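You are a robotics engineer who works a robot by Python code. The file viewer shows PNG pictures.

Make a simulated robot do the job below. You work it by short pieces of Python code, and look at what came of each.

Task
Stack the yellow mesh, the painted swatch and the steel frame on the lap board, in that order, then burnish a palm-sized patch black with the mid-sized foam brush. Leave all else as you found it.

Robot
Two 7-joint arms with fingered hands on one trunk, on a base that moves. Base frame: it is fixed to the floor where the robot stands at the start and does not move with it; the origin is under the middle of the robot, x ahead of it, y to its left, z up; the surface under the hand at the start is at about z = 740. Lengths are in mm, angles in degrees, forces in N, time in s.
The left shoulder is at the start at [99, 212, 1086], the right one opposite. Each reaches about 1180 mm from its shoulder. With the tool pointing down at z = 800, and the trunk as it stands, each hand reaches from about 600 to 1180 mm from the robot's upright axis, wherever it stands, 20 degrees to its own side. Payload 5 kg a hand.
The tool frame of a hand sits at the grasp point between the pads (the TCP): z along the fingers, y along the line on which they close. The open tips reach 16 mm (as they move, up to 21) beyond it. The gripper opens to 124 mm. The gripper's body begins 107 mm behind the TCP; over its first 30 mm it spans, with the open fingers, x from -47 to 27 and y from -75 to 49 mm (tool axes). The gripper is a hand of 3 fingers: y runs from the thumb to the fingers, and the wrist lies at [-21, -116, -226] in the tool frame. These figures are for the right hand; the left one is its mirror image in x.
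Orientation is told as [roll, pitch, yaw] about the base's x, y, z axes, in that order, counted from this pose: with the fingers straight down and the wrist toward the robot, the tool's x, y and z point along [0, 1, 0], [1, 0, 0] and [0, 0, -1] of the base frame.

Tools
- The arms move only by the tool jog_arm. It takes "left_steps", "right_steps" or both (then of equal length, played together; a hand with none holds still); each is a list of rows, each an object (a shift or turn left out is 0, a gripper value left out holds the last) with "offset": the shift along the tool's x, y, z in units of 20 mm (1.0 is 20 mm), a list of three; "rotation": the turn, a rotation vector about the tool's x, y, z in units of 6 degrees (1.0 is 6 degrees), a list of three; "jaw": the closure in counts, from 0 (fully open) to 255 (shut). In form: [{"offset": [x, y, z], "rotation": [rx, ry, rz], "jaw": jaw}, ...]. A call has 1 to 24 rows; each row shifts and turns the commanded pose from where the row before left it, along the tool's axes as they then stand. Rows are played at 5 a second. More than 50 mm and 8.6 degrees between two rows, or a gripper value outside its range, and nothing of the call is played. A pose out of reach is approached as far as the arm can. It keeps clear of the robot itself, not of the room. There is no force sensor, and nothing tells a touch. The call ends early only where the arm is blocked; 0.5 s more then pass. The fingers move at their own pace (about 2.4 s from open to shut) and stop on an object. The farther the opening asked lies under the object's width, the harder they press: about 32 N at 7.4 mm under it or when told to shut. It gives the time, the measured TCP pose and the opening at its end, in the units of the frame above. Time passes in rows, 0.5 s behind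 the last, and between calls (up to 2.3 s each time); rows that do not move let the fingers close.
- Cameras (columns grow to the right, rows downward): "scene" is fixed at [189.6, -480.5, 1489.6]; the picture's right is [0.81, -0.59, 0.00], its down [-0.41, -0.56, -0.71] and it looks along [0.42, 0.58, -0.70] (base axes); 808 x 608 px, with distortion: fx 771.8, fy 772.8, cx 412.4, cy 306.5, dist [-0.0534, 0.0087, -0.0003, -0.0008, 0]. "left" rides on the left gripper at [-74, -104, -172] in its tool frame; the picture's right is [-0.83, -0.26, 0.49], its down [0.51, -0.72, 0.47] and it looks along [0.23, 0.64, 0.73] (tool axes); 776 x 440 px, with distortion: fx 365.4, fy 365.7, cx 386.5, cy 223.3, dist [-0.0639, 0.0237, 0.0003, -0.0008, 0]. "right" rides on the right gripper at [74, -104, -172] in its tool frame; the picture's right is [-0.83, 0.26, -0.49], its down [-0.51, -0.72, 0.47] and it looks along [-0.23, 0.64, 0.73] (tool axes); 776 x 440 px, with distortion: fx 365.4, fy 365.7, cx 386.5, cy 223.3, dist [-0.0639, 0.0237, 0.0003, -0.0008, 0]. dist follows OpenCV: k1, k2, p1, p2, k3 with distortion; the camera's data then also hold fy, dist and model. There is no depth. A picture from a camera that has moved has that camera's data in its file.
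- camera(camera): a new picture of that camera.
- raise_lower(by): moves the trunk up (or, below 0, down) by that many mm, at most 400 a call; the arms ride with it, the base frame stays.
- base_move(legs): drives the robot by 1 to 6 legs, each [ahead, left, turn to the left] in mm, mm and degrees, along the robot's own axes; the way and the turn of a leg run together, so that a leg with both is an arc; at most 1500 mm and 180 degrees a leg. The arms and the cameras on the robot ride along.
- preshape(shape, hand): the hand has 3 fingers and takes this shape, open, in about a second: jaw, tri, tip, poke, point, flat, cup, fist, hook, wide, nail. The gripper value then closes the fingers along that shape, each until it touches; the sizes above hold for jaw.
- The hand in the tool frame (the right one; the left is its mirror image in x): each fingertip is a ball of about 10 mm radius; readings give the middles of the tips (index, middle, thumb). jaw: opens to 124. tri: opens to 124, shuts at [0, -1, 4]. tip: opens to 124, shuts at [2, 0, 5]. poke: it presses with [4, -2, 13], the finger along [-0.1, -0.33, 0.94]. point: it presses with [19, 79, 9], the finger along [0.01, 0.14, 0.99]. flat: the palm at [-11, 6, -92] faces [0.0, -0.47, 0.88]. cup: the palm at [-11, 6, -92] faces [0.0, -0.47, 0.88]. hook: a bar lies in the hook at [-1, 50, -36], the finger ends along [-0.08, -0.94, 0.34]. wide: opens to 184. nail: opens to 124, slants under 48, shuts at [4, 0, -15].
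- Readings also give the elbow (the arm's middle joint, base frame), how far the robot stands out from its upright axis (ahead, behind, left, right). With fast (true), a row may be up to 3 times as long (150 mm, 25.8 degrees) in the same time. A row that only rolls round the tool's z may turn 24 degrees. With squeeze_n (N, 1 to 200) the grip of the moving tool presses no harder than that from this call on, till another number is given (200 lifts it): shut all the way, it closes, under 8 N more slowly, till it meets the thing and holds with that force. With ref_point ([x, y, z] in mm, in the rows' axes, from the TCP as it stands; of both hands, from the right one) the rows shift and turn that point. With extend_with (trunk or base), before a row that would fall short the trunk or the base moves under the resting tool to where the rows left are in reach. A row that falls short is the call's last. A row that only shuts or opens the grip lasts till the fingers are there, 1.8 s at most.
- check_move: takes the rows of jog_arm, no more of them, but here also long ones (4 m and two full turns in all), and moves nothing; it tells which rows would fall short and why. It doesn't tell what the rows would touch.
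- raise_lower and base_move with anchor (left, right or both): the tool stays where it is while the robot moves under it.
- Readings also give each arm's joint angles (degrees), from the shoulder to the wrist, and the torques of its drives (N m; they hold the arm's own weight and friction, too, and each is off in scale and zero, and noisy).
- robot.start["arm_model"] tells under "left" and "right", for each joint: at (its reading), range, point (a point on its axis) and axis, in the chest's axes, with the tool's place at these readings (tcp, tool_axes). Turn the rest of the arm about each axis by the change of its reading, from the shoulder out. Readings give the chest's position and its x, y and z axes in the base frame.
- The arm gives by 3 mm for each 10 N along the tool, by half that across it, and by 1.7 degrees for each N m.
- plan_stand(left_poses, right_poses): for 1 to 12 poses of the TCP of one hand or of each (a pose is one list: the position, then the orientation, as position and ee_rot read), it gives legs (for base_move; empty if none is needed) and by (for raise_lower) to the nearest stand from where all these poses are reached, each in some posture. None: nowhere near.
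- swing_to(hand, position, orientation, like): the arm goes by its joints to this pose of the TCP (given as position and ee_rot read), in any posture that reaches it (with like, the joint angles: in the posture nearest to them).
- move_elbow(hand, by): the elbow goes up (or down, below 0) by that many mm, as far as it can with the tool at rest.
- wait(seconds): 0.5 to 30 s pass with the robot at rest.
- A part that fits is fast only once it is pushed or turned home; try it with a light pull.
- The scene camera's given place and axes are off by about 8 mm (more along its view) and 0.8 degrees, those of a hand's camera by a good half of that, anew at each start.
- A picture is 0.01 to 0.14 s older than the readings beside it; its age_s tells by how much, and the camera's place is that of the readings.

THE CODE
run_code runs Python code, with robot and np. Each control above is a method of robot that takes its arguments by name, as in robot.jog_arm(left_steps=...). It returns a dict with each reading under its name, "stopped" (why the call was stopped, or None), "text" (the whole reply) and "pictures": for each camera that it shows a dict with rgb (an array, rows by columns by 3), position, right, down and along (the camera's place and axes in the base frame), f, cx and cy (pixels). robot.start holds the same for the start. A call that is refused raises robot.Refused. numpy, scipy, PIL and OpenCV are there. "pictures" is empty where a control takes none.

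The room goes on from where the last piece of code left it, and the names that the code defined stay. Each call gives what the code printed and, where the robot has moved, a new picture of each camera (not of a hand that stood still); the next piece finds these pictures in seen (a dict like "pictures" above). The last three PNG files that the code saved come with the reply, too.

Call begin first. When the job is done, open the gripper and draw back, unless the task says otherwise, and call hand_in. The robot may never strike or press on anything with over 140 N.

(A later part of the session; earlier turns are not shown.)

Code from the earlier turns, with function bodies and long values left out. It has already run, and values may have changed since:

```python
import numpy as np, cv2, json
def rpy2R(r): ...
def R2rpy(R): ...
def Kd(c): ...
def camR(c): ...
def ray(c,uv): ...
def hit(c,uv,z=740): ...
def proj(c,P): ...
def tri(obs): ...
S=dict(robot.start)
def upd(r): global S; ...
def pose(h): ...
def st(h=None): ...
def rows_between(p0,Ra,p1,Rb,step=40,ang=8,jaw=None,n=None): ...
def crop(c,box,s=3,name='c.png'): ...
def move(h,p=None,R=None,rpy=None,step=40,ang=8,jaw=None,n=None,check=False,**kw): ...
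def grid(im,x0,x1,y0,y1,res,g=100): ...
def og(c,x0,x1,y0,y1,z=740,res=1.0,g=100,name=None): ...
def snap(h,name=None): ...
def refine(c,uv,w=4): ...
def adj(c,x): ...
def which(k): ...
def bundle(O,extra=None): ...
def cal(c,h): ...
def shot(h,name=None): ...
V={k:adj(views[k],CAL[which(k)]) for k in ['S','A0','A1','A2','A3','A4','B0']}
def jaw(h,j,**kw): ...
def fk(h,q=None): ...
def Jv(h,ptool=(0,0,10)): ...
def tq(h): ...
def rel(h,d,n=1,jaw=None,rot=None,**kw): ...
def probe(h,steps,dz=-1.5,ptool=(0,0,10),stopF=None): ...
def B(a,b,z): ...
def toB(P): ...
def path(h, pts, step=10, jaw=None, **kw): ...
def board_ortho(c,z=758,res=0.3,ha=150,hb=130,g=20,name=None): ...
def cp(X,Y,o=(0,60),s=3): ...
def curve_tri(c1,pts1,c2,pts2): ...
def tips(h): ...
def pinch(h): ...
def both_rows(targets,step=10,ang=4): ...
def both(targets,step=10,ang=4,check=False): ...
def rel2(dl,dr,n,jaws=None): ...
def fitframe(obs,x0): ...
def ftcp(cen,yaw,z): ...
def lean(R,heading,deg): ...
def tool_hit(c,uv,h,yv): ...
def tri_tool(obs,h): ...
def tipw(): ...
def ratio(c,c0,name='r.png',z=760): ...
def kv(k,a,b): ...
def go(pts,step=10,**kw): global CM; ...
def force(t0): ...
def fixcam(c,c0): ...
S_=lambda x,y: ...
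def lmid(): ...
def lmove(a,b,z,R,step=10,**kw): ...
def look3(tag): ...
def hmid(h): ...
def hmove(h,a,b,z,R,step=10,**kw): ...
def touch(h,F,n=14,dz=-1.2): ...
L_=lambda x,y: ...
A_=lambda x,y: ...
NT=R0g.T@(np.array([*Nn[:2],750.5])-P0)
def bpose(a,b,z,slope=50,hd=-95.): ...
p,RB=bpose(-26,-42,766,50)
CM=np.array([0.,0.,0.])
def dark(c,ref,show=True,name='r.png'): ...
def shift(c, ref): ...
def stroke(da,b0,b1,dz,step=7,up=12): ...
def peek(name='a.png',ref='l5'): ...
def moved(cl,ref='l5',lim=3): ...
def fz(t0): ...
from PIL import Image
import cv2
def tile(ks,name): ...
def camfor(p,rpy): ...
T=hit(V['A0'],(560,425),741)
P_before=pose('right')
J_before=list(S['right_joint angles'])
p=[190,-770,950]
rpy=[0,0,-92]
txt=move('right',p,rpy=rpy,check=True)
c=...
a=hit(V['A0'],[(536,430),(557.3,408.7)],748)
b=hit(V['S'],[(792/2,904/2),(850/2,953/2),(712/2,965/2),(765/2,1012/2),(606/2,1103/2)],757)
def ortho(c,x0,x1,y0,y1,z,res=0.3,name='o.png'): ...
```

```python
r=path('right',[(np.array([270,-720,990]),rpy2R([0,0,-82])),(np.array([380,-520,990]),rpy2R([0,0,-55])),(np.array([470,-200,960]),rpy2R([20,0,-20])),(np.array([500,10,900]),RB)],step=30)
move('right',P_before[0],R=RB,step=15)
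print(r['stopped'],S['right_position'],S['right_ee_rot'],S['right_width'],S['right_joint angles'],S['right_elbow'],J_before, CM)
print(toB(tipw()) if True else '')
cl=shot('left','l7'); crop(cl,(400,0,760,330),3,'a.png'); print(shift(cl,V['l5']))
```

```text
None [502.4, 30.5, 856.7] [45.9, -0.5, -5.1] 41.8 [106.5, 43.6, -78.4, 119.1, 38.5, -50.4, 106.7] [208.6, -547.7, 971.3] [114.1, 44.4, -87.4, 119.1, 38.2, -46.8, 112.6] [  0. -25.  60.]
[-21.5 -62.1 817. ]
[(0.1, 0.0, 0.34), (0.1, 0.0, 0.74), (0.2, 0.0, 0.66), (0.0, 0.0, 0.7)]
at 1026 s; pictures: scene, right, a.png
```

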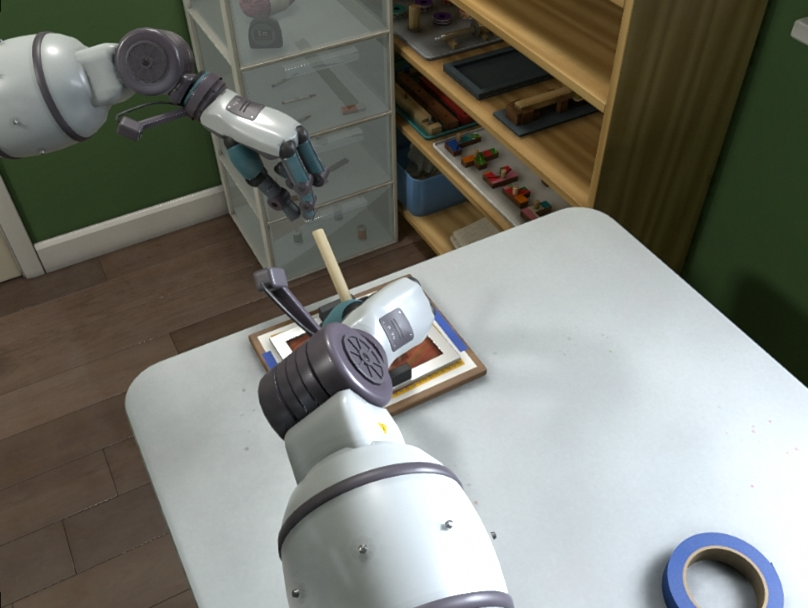

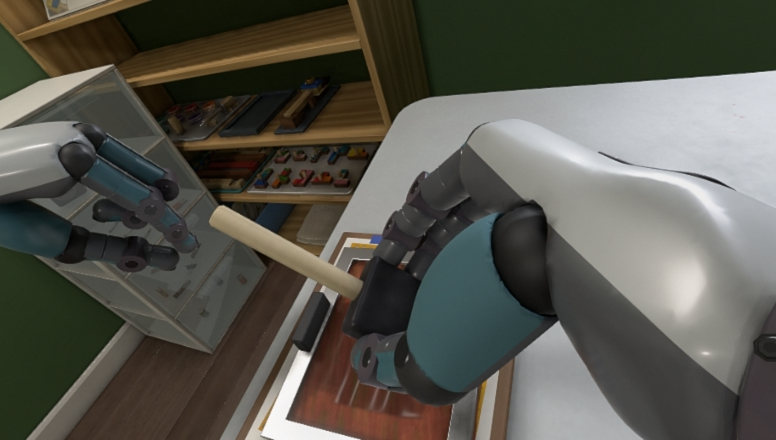

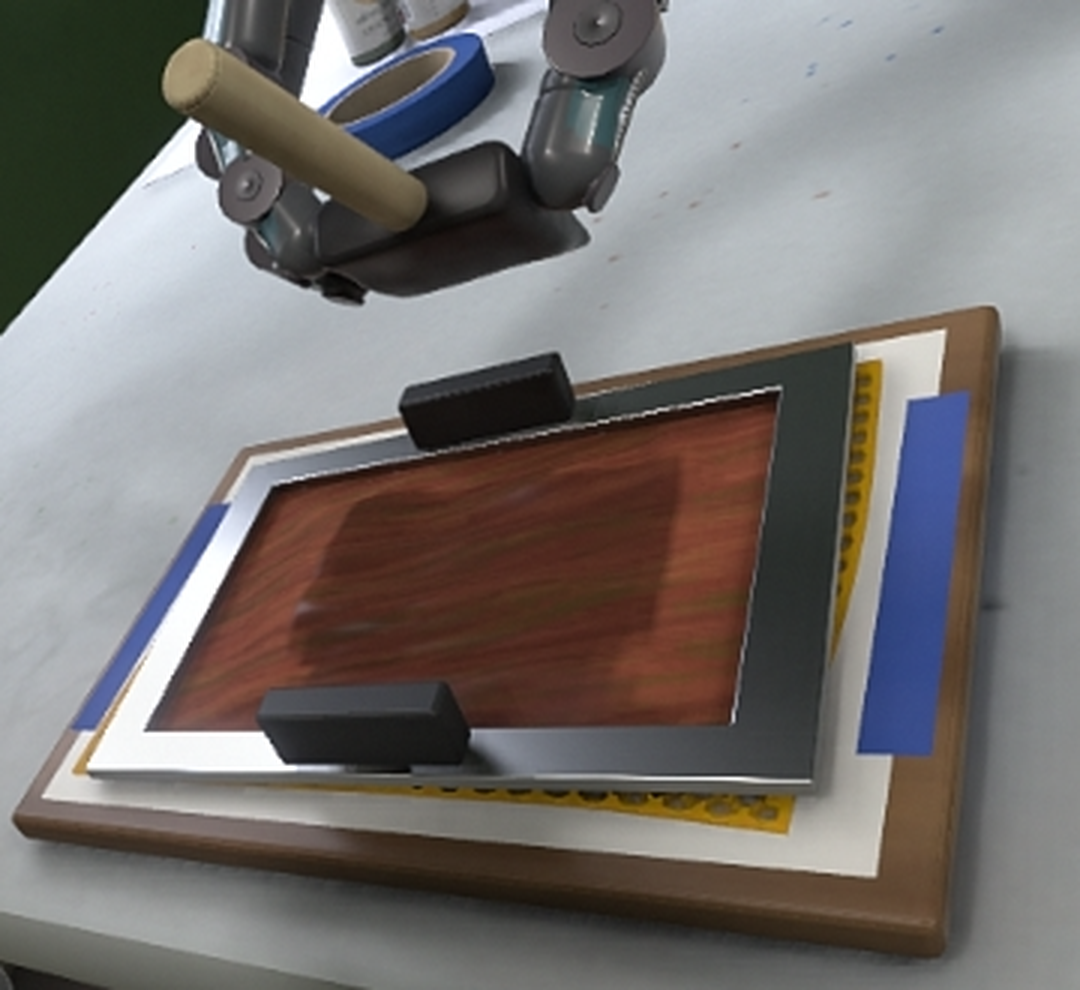

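```python
go([(0,5,30),(0,5,8)],12)
robot.wait(seconds=0.5)
go([(0,5,6)]); t0=tq('right')
for dz in (4,2,1,0,-1,-2,-3,-4,-5):
    go([(0,5,dz)]); f=fz(t0); print(dz,S['right_position'],S['right_ee_rot'],toB(tipw()).round(1),'F %.1f'%f)
    if f>2.5: break
cl=shot('left'); crop(cl,(400,40,760,330),3,'a.png')
```

```text
4 [505.3, 59.6, 800.9] [45.9, -0.5, -5.1] [-22.4 -32.9 761.2] F -0.3
2 [505.2, 59.0, 798.1] [45.9, -0.5, -5.1] [-22.4 -33.5 758.4] F 0.6
1 [505.9, 59.8, 798.4] [45.9, -0.5, -5.1] [-21.8 -32.6 758.7] F 0.8
0 [505.3, 60.4, 796.8] [45.9, -0.5, -5.1] [-22.5 -32.1 757.1] F 0.1
-1 [505.7, 59.9, 794.8] [45.9, -0.5, -5.1] [-22.  -32.5 755.1] F 0.0
-2 [505.7, 59.8, 794.8] [45.9, -0.5, -5.1] [-22.  -32.6 755.1] F -0.1
-3 [506.7, 61.3, 794.7] [45.9, -0.5, -5.1] [-21.2 -31.  755. ] F 0.9
-4 [506.0, 61.4, 793.3] [45.9, -0.5, -5.1] [-21.9 -31.  753.6] F 0.7
-5 [504.3, 61.4, 792.5] [45.9, -0.5, -5.1] [-23.6 -31.2 752.8] F 2.2
at 1034 s; pictures: scene, right, a.png
```

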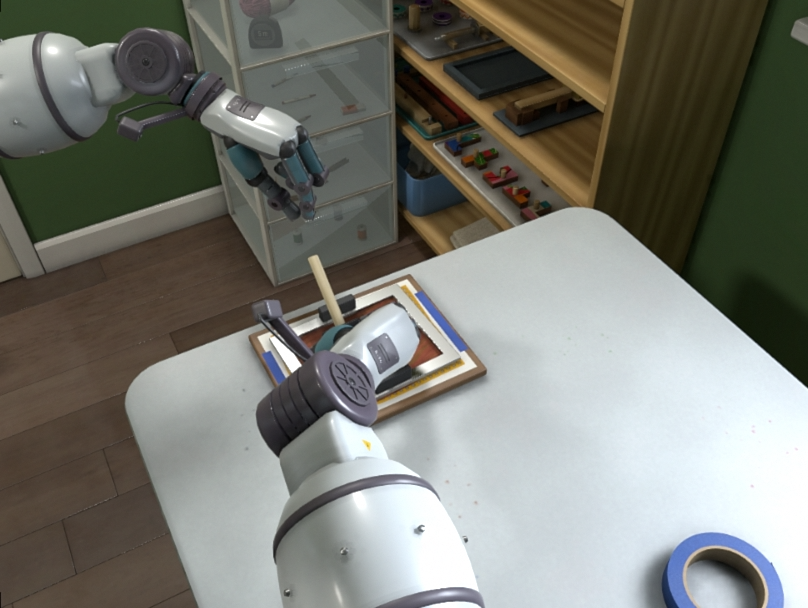

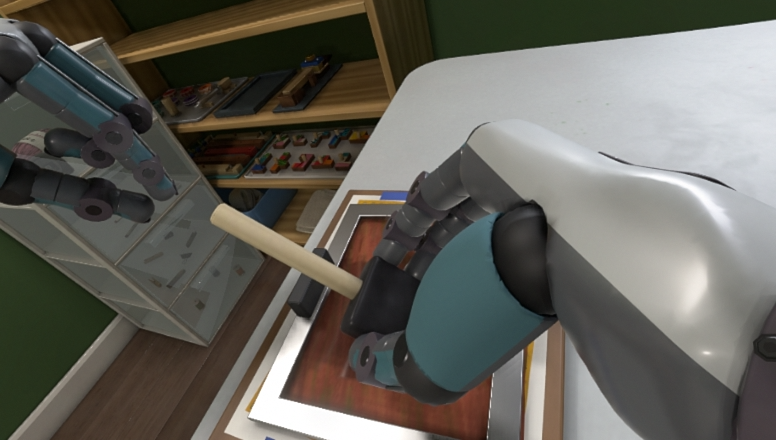

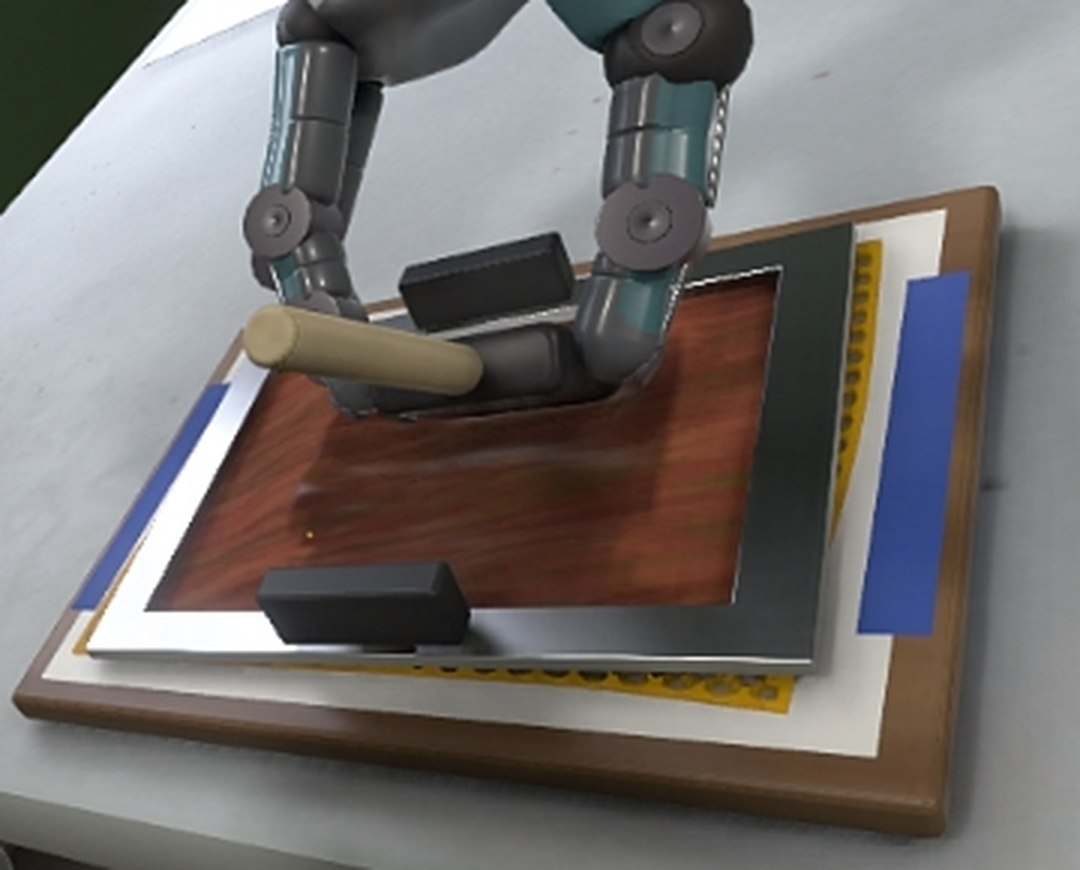

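```python
robot.wait(seconds=12)
go([(0,5,12)],7)
cl=peek('a.png'); dark(cl,V['l7'],show=False)
for i in range(4): stroke(0,-2,60,-5)
cl=peek('b.png'); dark(cl,V['l7'],show=False)
```

```text
[(0.1, -0.0, 0.34), (0.1, -0.0, 0.79), (0.1, -0.0, 0.75), (0.1, 0.0, 0.66)] 40.8
b:    [50, 40, 30, 20, 10, 0, -10, -20, -30, -40, -50, -60]
  40 100 100 100 100 100  99  99 100  99 100 102 100   |    78 105  80  65  78  74  63  67  62  69  82  69
  30  99 100 100 100  99  99  99  99  99  98  99  99   |    68  83  58  63  68  66  60  65  61  65  86  67
  20  99 100 100  99  99 100  98  98 101  99  99  98   |    62  64  61  61  65  65  61  65  65  74  83  52
  10  99  99  99  99 100  99 100  99  99  99  99 103   |    58  61  61  58  66  65  67  68  68  84  74  52
   0  98  99  99  99 100  99 100  99 100  99  99 101   |    55  65  63  62  70  65  67  66  73  72  71  47
 -10  99  99  99 100 100  99  99  99  99  99 100  99   |    49  63  65  60  71  64  64  69  72  69  70  46
 -20  98  99  99  99  99  99  99  99  99  99  99  99   |    58  64  61  62  68  68  63  67  69  74  67  43
 -30  99  99  99 100  99  99 100  99 100  99  99  97   |    61  66  66  62  66  68  64  63  73  76  72  41
 -40  99  99  99  99  99  99 100  99  98  96  96  96   |    66  66  65  60  66  68  65  62  73  77  72  38
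 -50  99  99  99 100  99 100  99  99  98  97  99  97   |    71  73  66  65  66  71  66  62  66  79  84  41
 -60  99 100  99  99  99  99  99  99  98  99  99  99   |    87 100  84  80  87  90  97  87  97 100  87  44
 -70 100 100  99 100  99 100 100  99 100 100 100 102   |    98  95  97  90 104 109 106  92 109  96  95  44
[(0.2, -0.1, 0.38), (-0.0, 0.1, 0.69), (0.2, 0.4, 0.66), (-0.0, 0.0, 0.31)] 41.2
b:    [50, 40, 30, 20, 10, 0, -10, -20, -30, -40, -50, -60]
  40 102  99 101 101 104 101 100  99  99 105 100 113   |    79 104  81  66  80  75  63  66  62  72  80  78
  30  99 100 100 100 100  99  99  99  98 100  98 106   |    67  82  58  63  68  65  60  64  61  66  84  72
  20 100  99  98  97 100  99  99  98  98 100  98 108   |    62  63  60  60  65  65  62  64  62  75  82  57
  10  99  98 100  97  97  99 100  99  97  97  98 108   |    58  60  61  57  64  64  66  68  67  83  73  55
   0  98  98  98 101  95  99  99  99  98  99  98 107   |    55  64  62  63  66  65  66  65  71  72  69  50
 -10  99  98 100 102 100  98  99  99  96  97  99 106   |    49  62  65  62  71  63  64  68  70  68  69  49
 -20  95  98 100 100 101  99  97 100  97  90 100 103   |    56  63  61  62  70  68  62  68  67  67  68  44
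 -30  97  98  97  99  99  98  98  99  98  91  97  99   |    59  65  65  61  66  67  63  63  71  70  71  42
 -40  97  99  99  98  98  98  99  99  97  89  95  98   |    64  66  65  59  65  67  64  62  72  72  72  38
 -50  99  99  97  98  98  99  98  99  98  96  99  97   |    71  73  64  64  65  70  65  62  66  79  83  41
 -60  99  99  97  96  95  96  98  99  99 100  99  95   |    87 100  82  77  83  87  96  86  97 100  86  42
 -70  99  99  99  99  99  99  99  99  99 101  99  93   |    97  93  97  89 103 108 105  91 108  97  93  41
at 1069 s; pictures: scene, right, a.png, b.png
```

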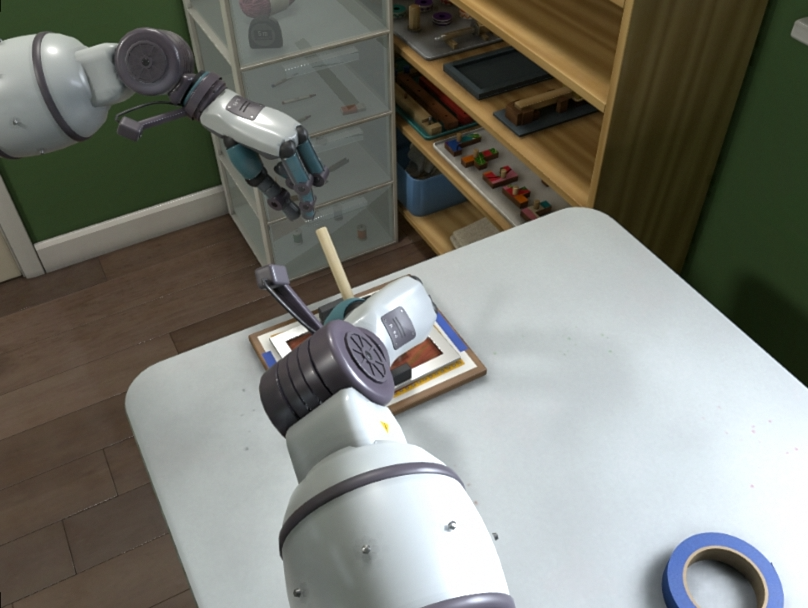

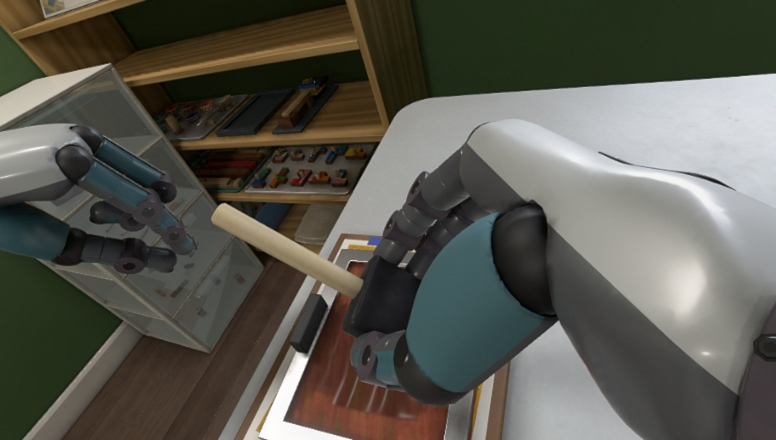

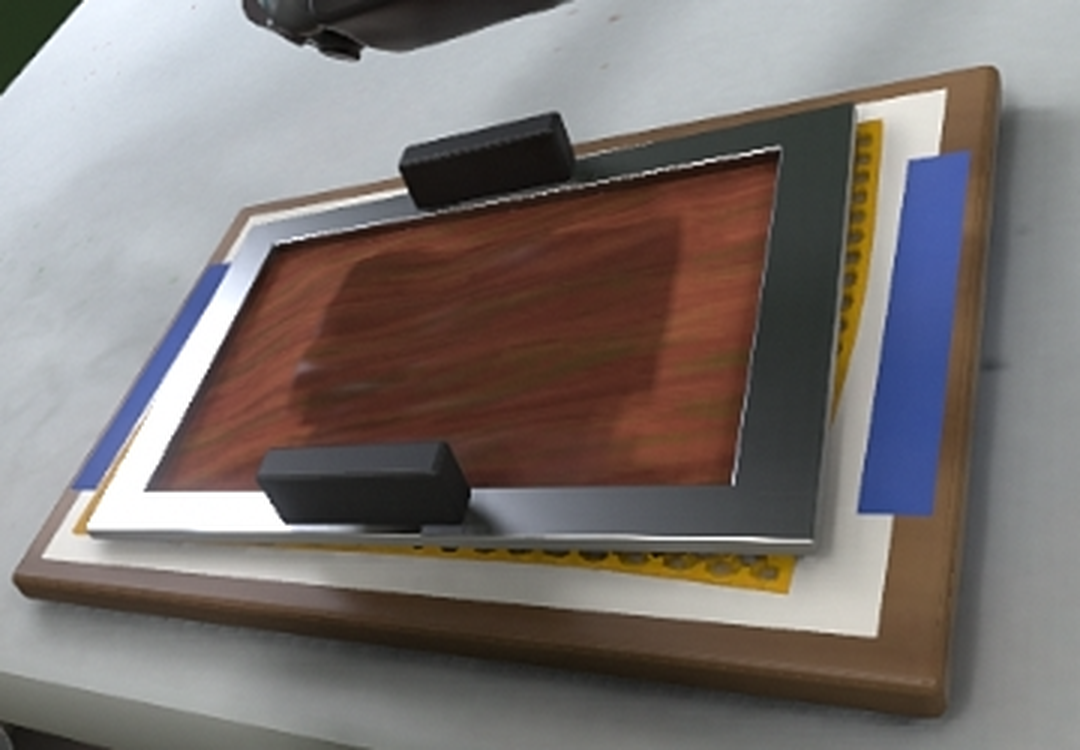

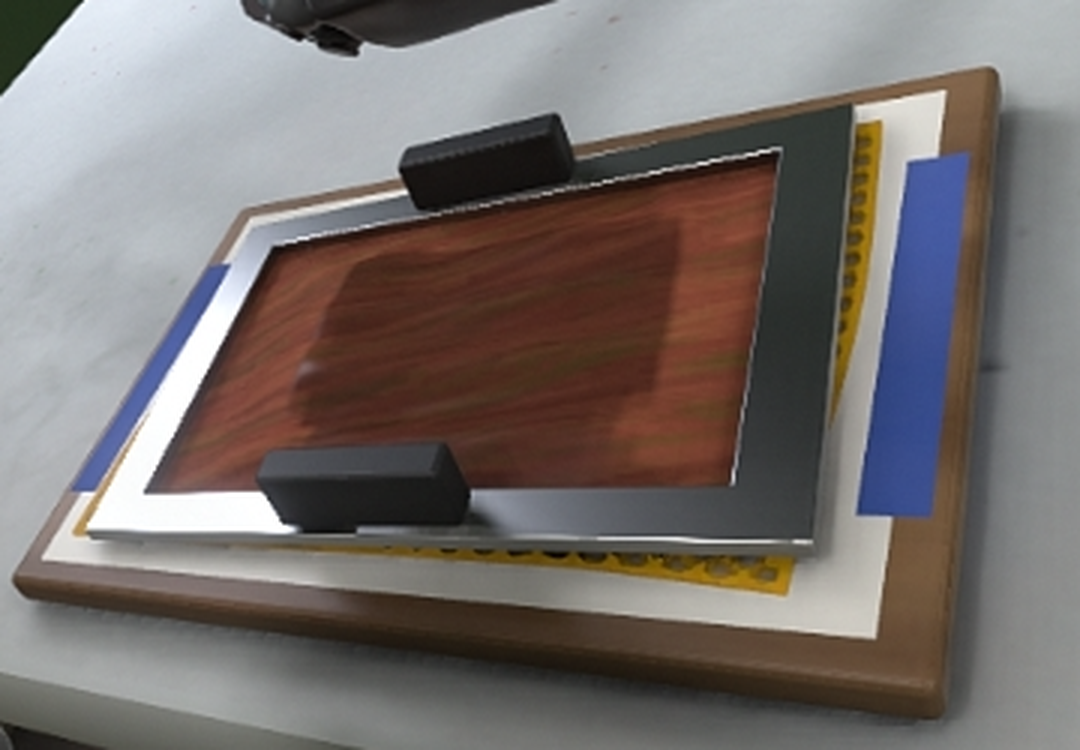

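```python
rel('right',[0,0,30],2)
Rflat=lean(rpy2R([0,0,97.2]),7.2,-2)
Pflat=np.array([413,-111.5,751.5])-Rflat@NT
print(Pflat)
r=path('right',[(np.array([470,-90,880]),lean(rpy2R([0,0,50]),-40,20)),(Pflat+[0,0,70],Rflat)],step=20)
print(r['stopped'],S['right_position'],S['right_ee_rot'],S['right_width'])
cr=shot('right'); cl=shot('left'); cs=shot('scene')
crop(cr,(150,150,470,400),3,'a.png'); crop(cl,(520,0,776,160),4,'b.png'); crop(cs,(230,330,530,600),3,'c.png')
```

```text
[ 427.8 -107.7  757. ]
None [426.7, -109.7, 828.5] [-1.7, -0.3, 97.4] 41.2
at 1075 s; pictures: scene, right, a.png, b.png, c.png
```

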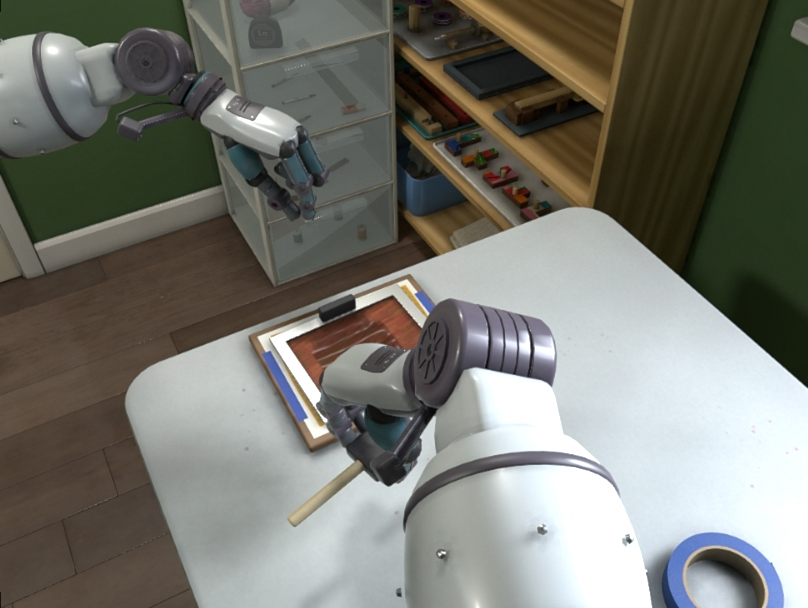

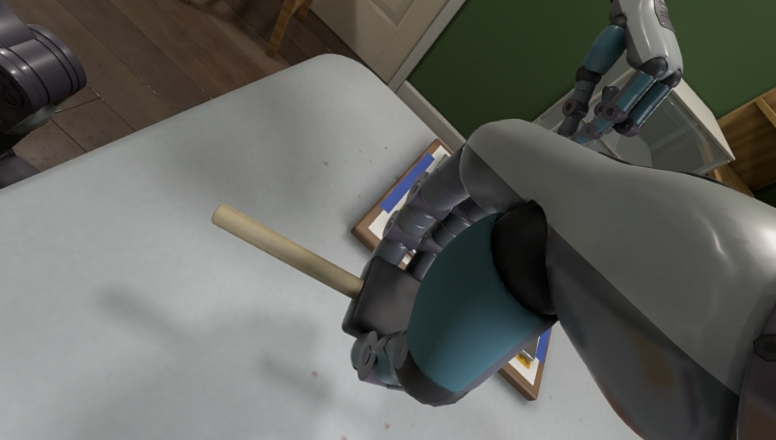

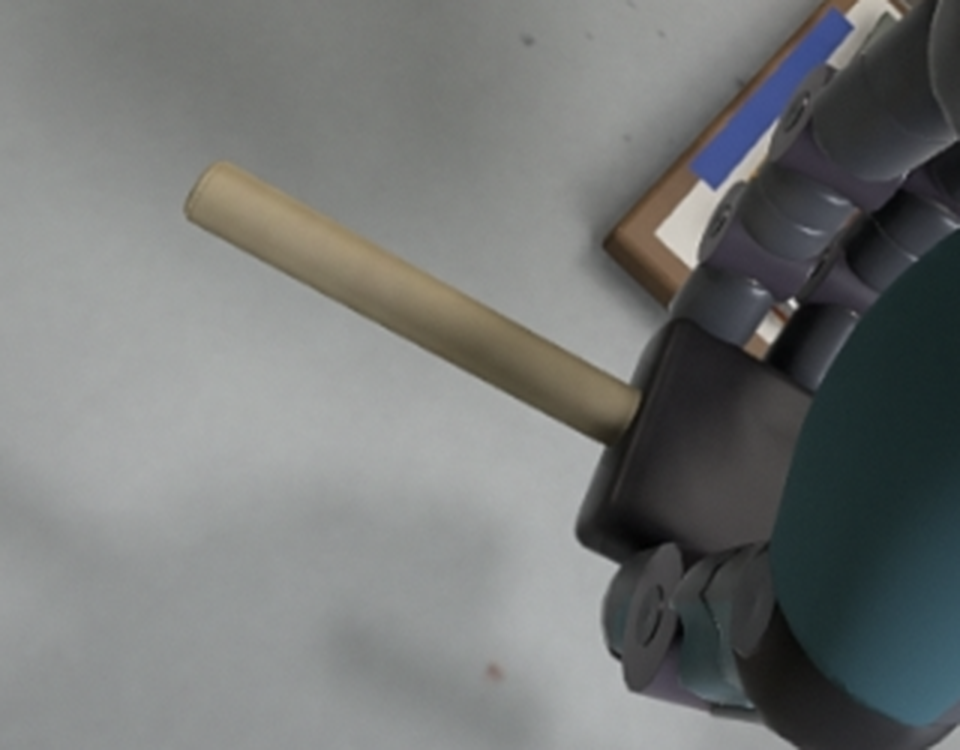

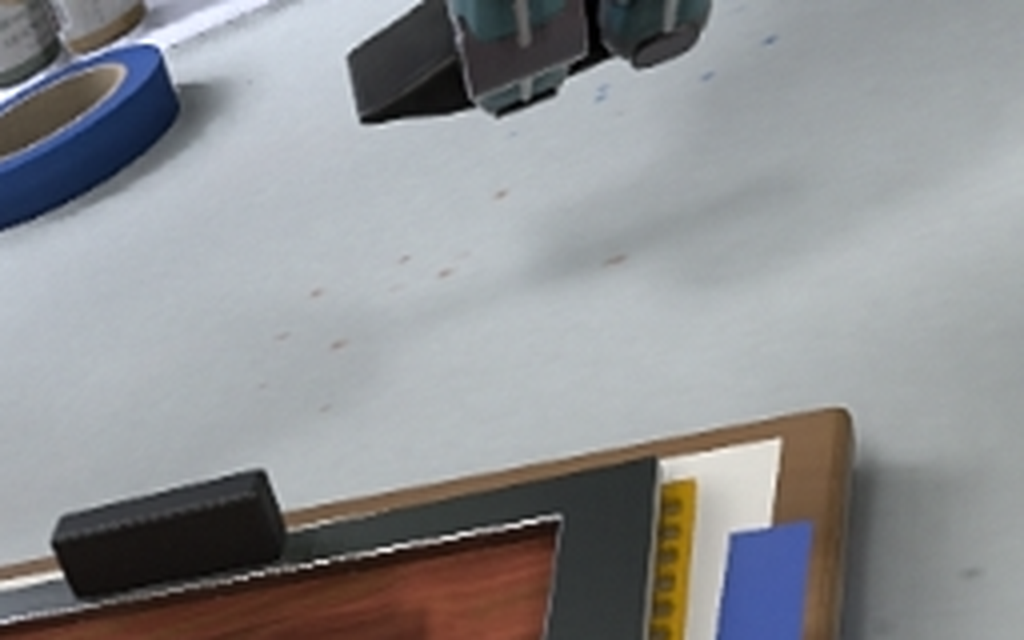

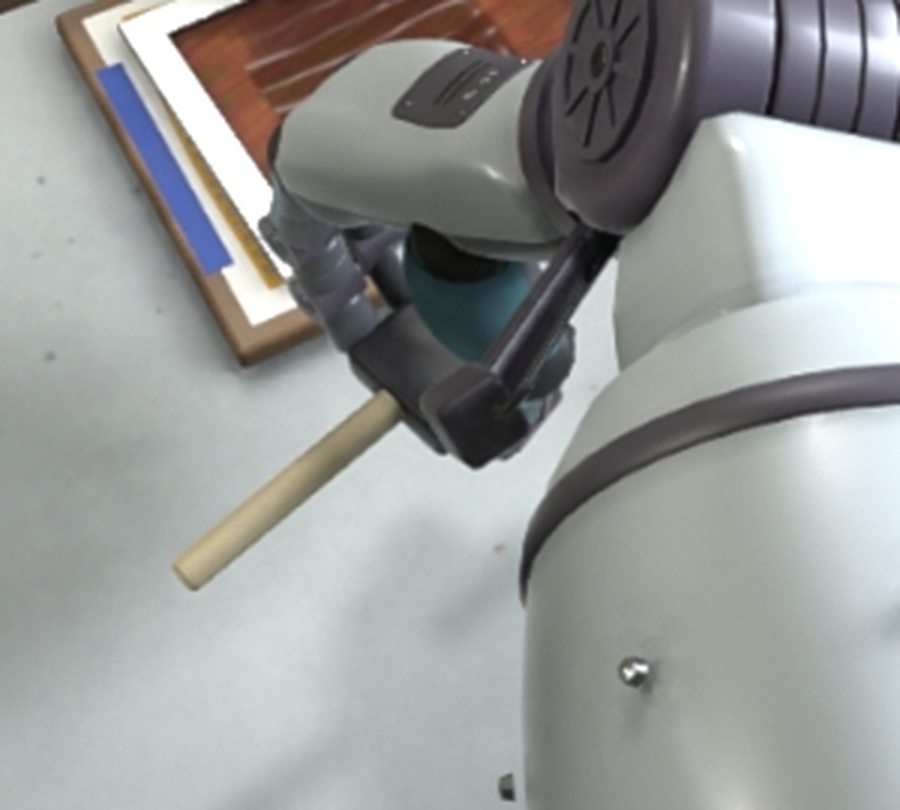

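```python
p,R=pose('right')
ray_=ray(cr,(150+205/3,150+190/3))[0]; o=np.array(cr['position']); N=p+R@NT
ts=np.linspace(100,300,2001); Pp=o+ts[:,None]*ray_; d=np.linalg.norm(Pp-N,axis=1)
idx=np.where(np.diff(np.sign(d-90))!=0)[0]; print('neck',N,'end candidates',Pp[idx])
print('scene',tri([(cr,(150+205/3,150+190/3)),(cs,(230+186/3,330+577/3))]))
move('right',[Pflat[0],Pflat[1],765],R=Rflat,step=10)
probe('right',9,dz=-1.2,ptool=(0,0,12),stopF=2)
cl=shot('left'); crop(cl,(520,0,776,160),4,'b.png')
```

```text
neck [ 411.9 -113.6  823.1] end candidates [[ 327.  -136.5  842.3]
 [ 322.7 -125.6  822.3]]
scene (array([ 320.2, -118.7,  810.8]), [array([ 0.7, -0.8]), array([0.3, 0.5])])
cmd 761.7 [427.7, -106.2, 762.7] [-2.2, 0.1, 97.2] Fz -0.0 [ 1.69 -0.33 -0.1   0.84 -0.15 -0.09  0.14] tipz [5.1, 4.1, 2.6] 41.0
cmd 760.5 [427.9, -105.8, 761.3] [-2.2, 0.1, 97.2] Fz -0.1 [ 1.33 -1.46 -0.87  0.99 -0.09  0.03  0.12] tipz [5.1, 4.1, 3.3] 41.0
cmd 759.3 [428.3, -107.1, 761.0] [-2.2, 0.1, 97.2] Fz 1.1 [ 1.26 -1.73 -0.76 -0.11 -0.27 -0.13  0.14] tipz [5.1, 4.1, 3.3] 41.0
cmd 758.1 [428.1, -106.6, 759.4] [-2.0, 0.2, 97.2] Fz 2.3 [ 0.7  -0.75 -1.93 -0.41 -0.21 -0.22 -0.1 ] tipz [5.1, 4.1, 3.3] 41.0
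at 1078 s; pictures: scene, right, b.png
```

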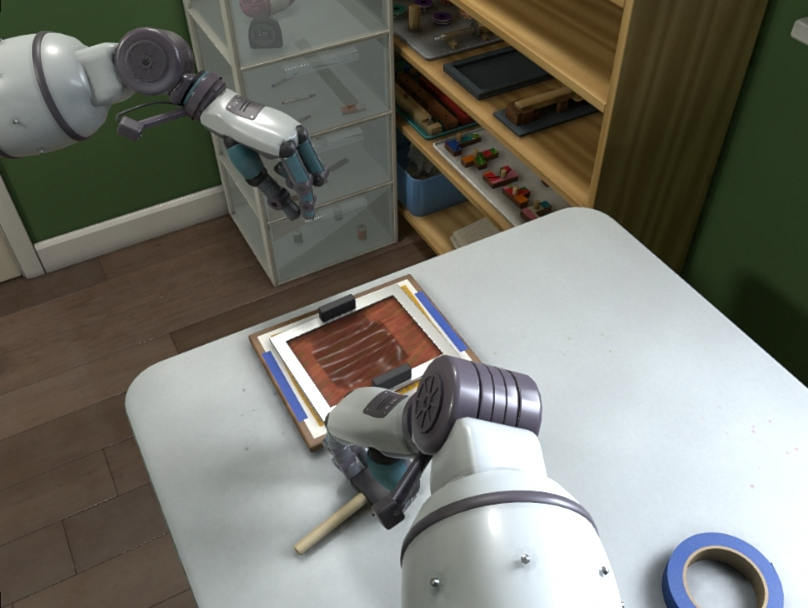

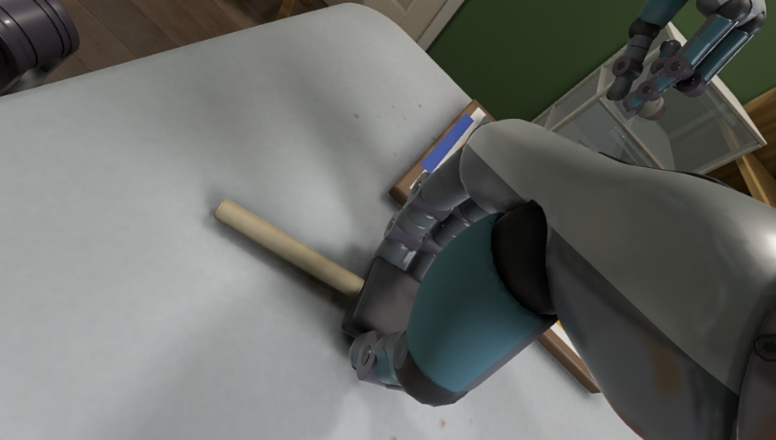

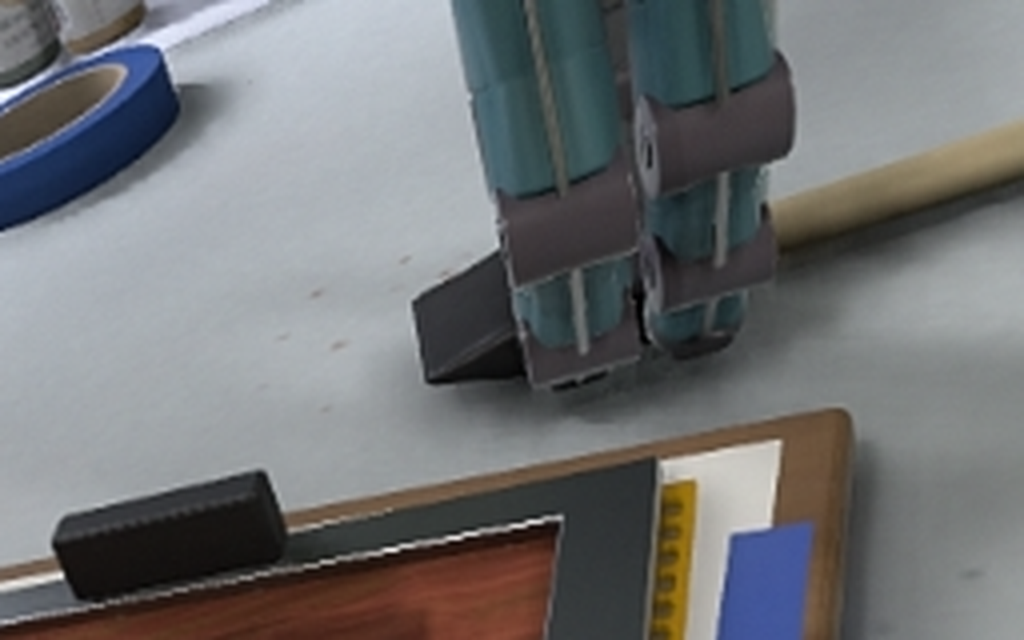

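```python
probe('right',2,dz=-1.1,ptool=(0,0,12),stopF=4)
jaw('right',120)
print(S['right_width'])
rel('right',[0,0,50],4)
print(S['right_position'],S['right_width'])
```

```text
cmd 758.3 [428.7, -106.9, 757.5] [-1.8, 0.1, 97.2] Fz -1.0 [ 0.43 -0.7   0.02  0.02  0.13  0.09  0.06] tipz [5.1, 4.1, 3.3] 41.0
cmd 757.2 [428.6, -106.7, 757.0] [-2.4, 0.0, 97.1] Fz 1.4 [-0.01 -0.89  0.04 -0.19 -0.34 -0.1   0.12] tipz [5.1, 4.6, 3.3] 40.7
67.3
[430.6, -105.5, 807.4] 65.3
at 1082 s; pictures: scene, right
```

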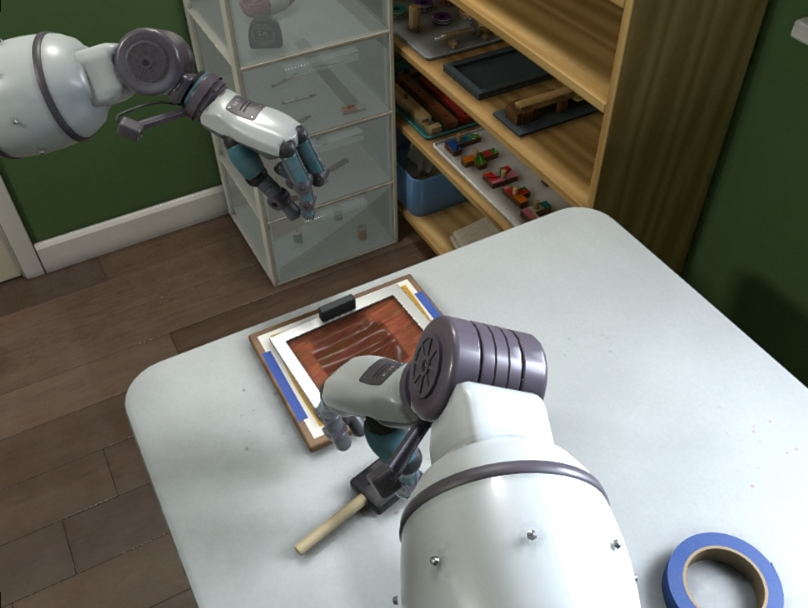

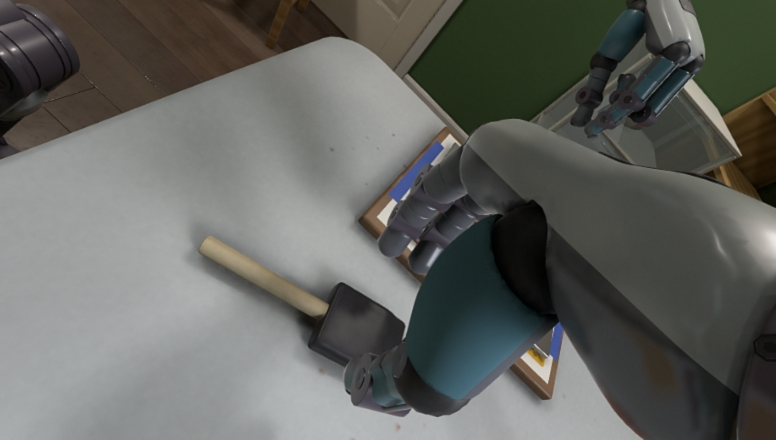

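```python
rel('right',[0,0,45],3,jaw=0)
cr,cl,cs=look3('end')
print(shift(cl,V['l5']), S['right_position'],S['right_width'])
```

```text
[(0.9, -1.4, 0.32), (-0.0, -0.3, 0.43), (0.2, -0.6, 0.83), (-0.0, -0.0, 0.53)] [559.7, -298.4, 901.6] 118.1
at 1089 s; pictures: scene, right, a.png, b.png, c.png
```

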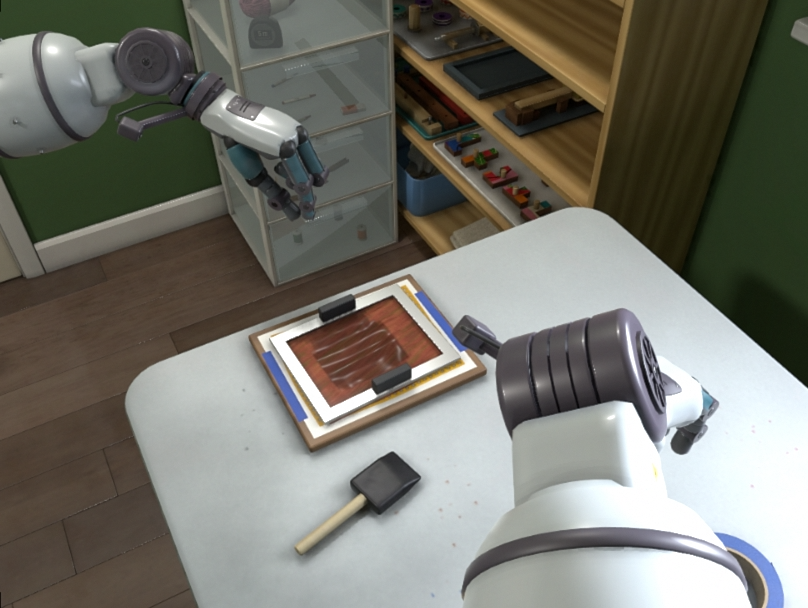

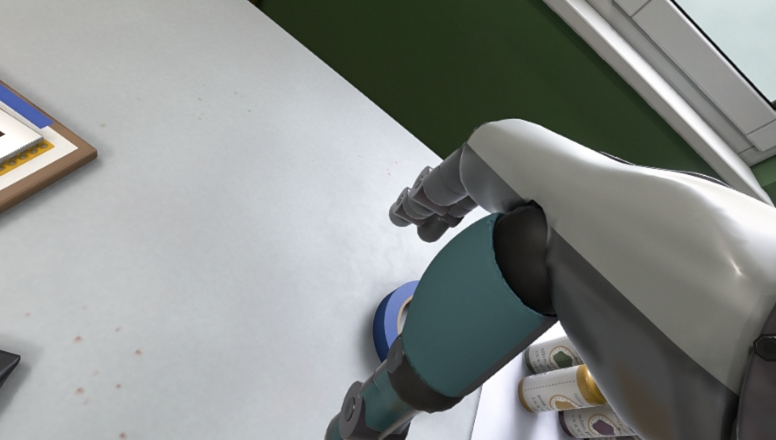

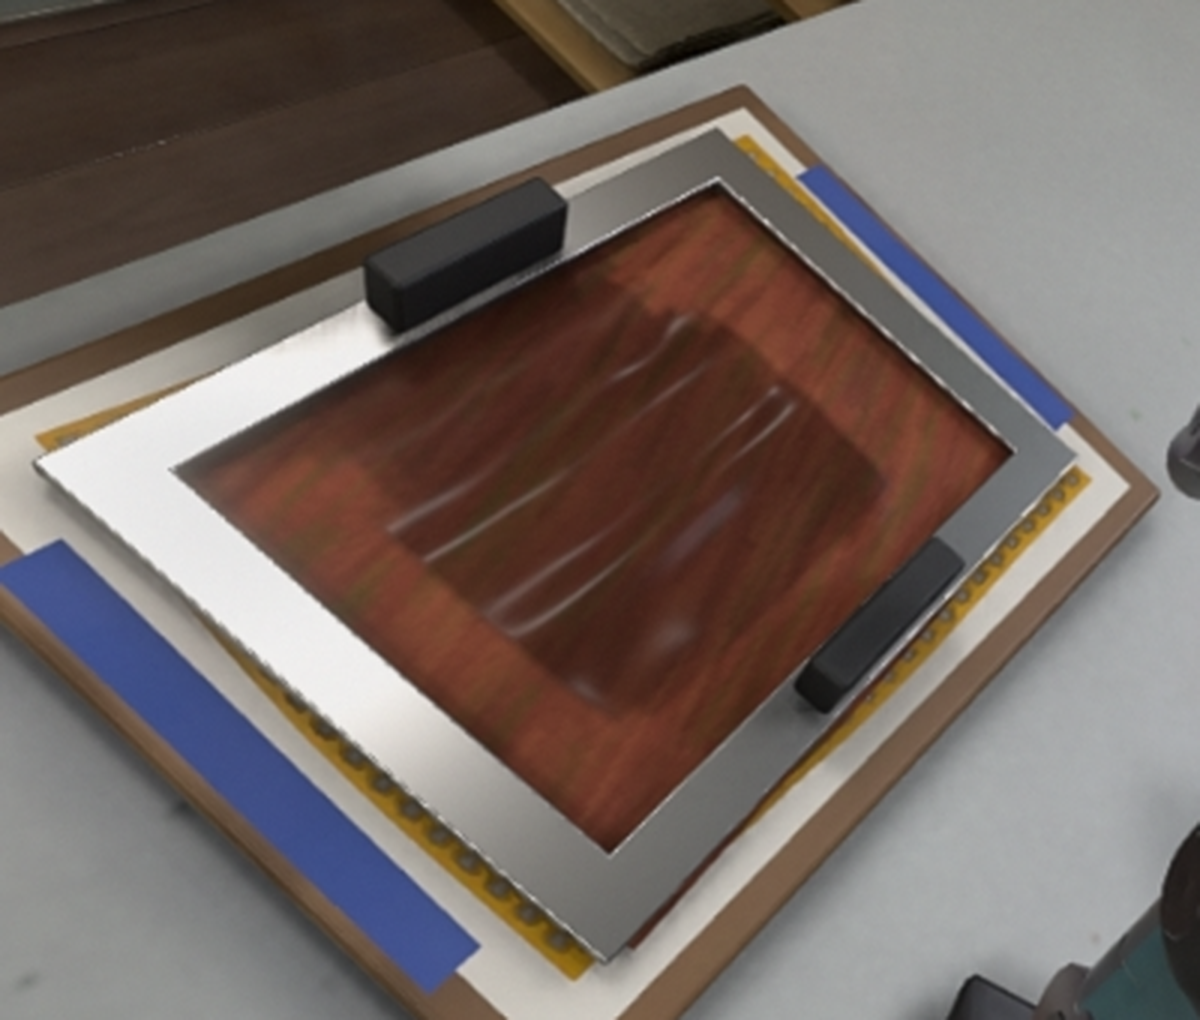

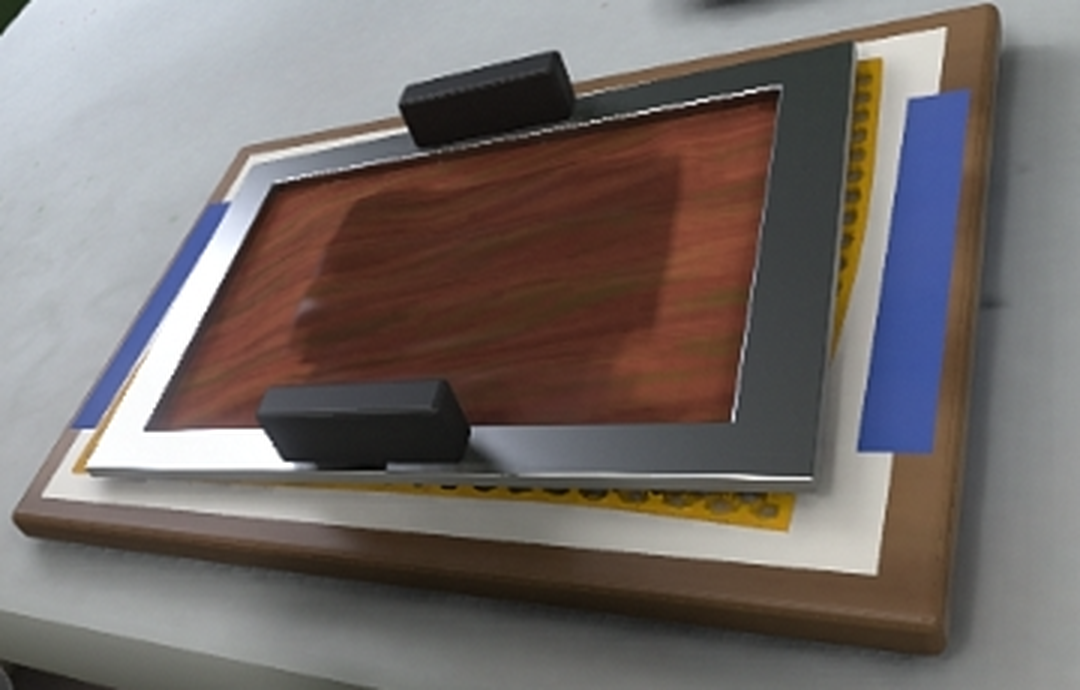

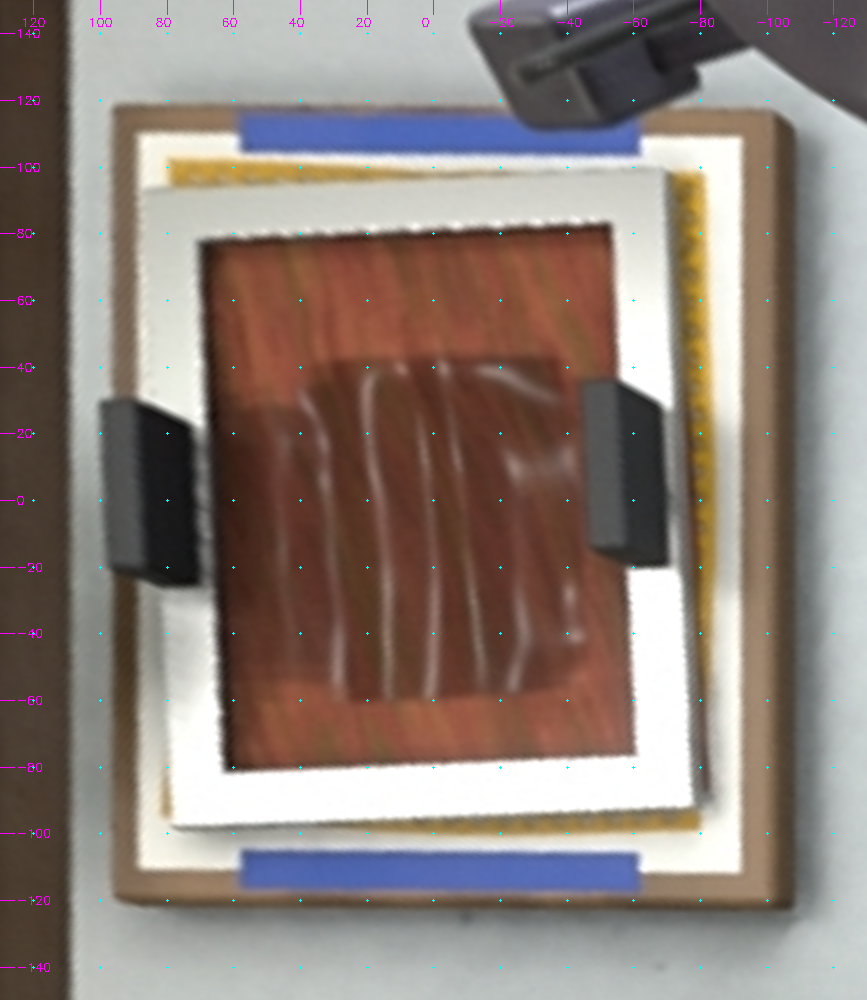

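```python
txt=move('left',[480,300,990],rpy=[0,-15,-35],check=True); print(txt[:150])
if txt.startswith('every'): move('left',[480,300,990],rpy=[0,-15,-35],step=25,jaw=0)
txt=move('right',[450,-480,1000],rpy=[0,0,-20],check=True); print(txt[:150])
if txt.startswith('every'): move('right',[450,-480,1000],rpy=[0,0,-20],step=30,jaw=0)
upd(robot.wait(seconds=3))
print(S['left_position'],S['left_width'],S['right_position'],S['right_width'])
cs=shot('scene')
Image.fromarray(np.hstack([robot.start['pictures']['scene']['rgb'][200:],cs['rgb'][200:]])).save('cmp.png')
```

```text
every row is in reach
left fingertips at the last pose, as now bent (base frame): [[491.0, 289.0, 987.0], [475.0, 320.0, 1043.0], [473.0, 306.0, 983.0
every row is in reach
right fingertips at the last pose, as now bent (base frame): [[518.0, -497.0, 996.0], [511.0, -521.0, 996.0], [381.0, -456.0, 99
[481.9, 299.1, 990.5] 111.5 [452.3, -483.5, 999.4] 118.1
at 1099 s; pictures: scene, right, left, cmp.png
```

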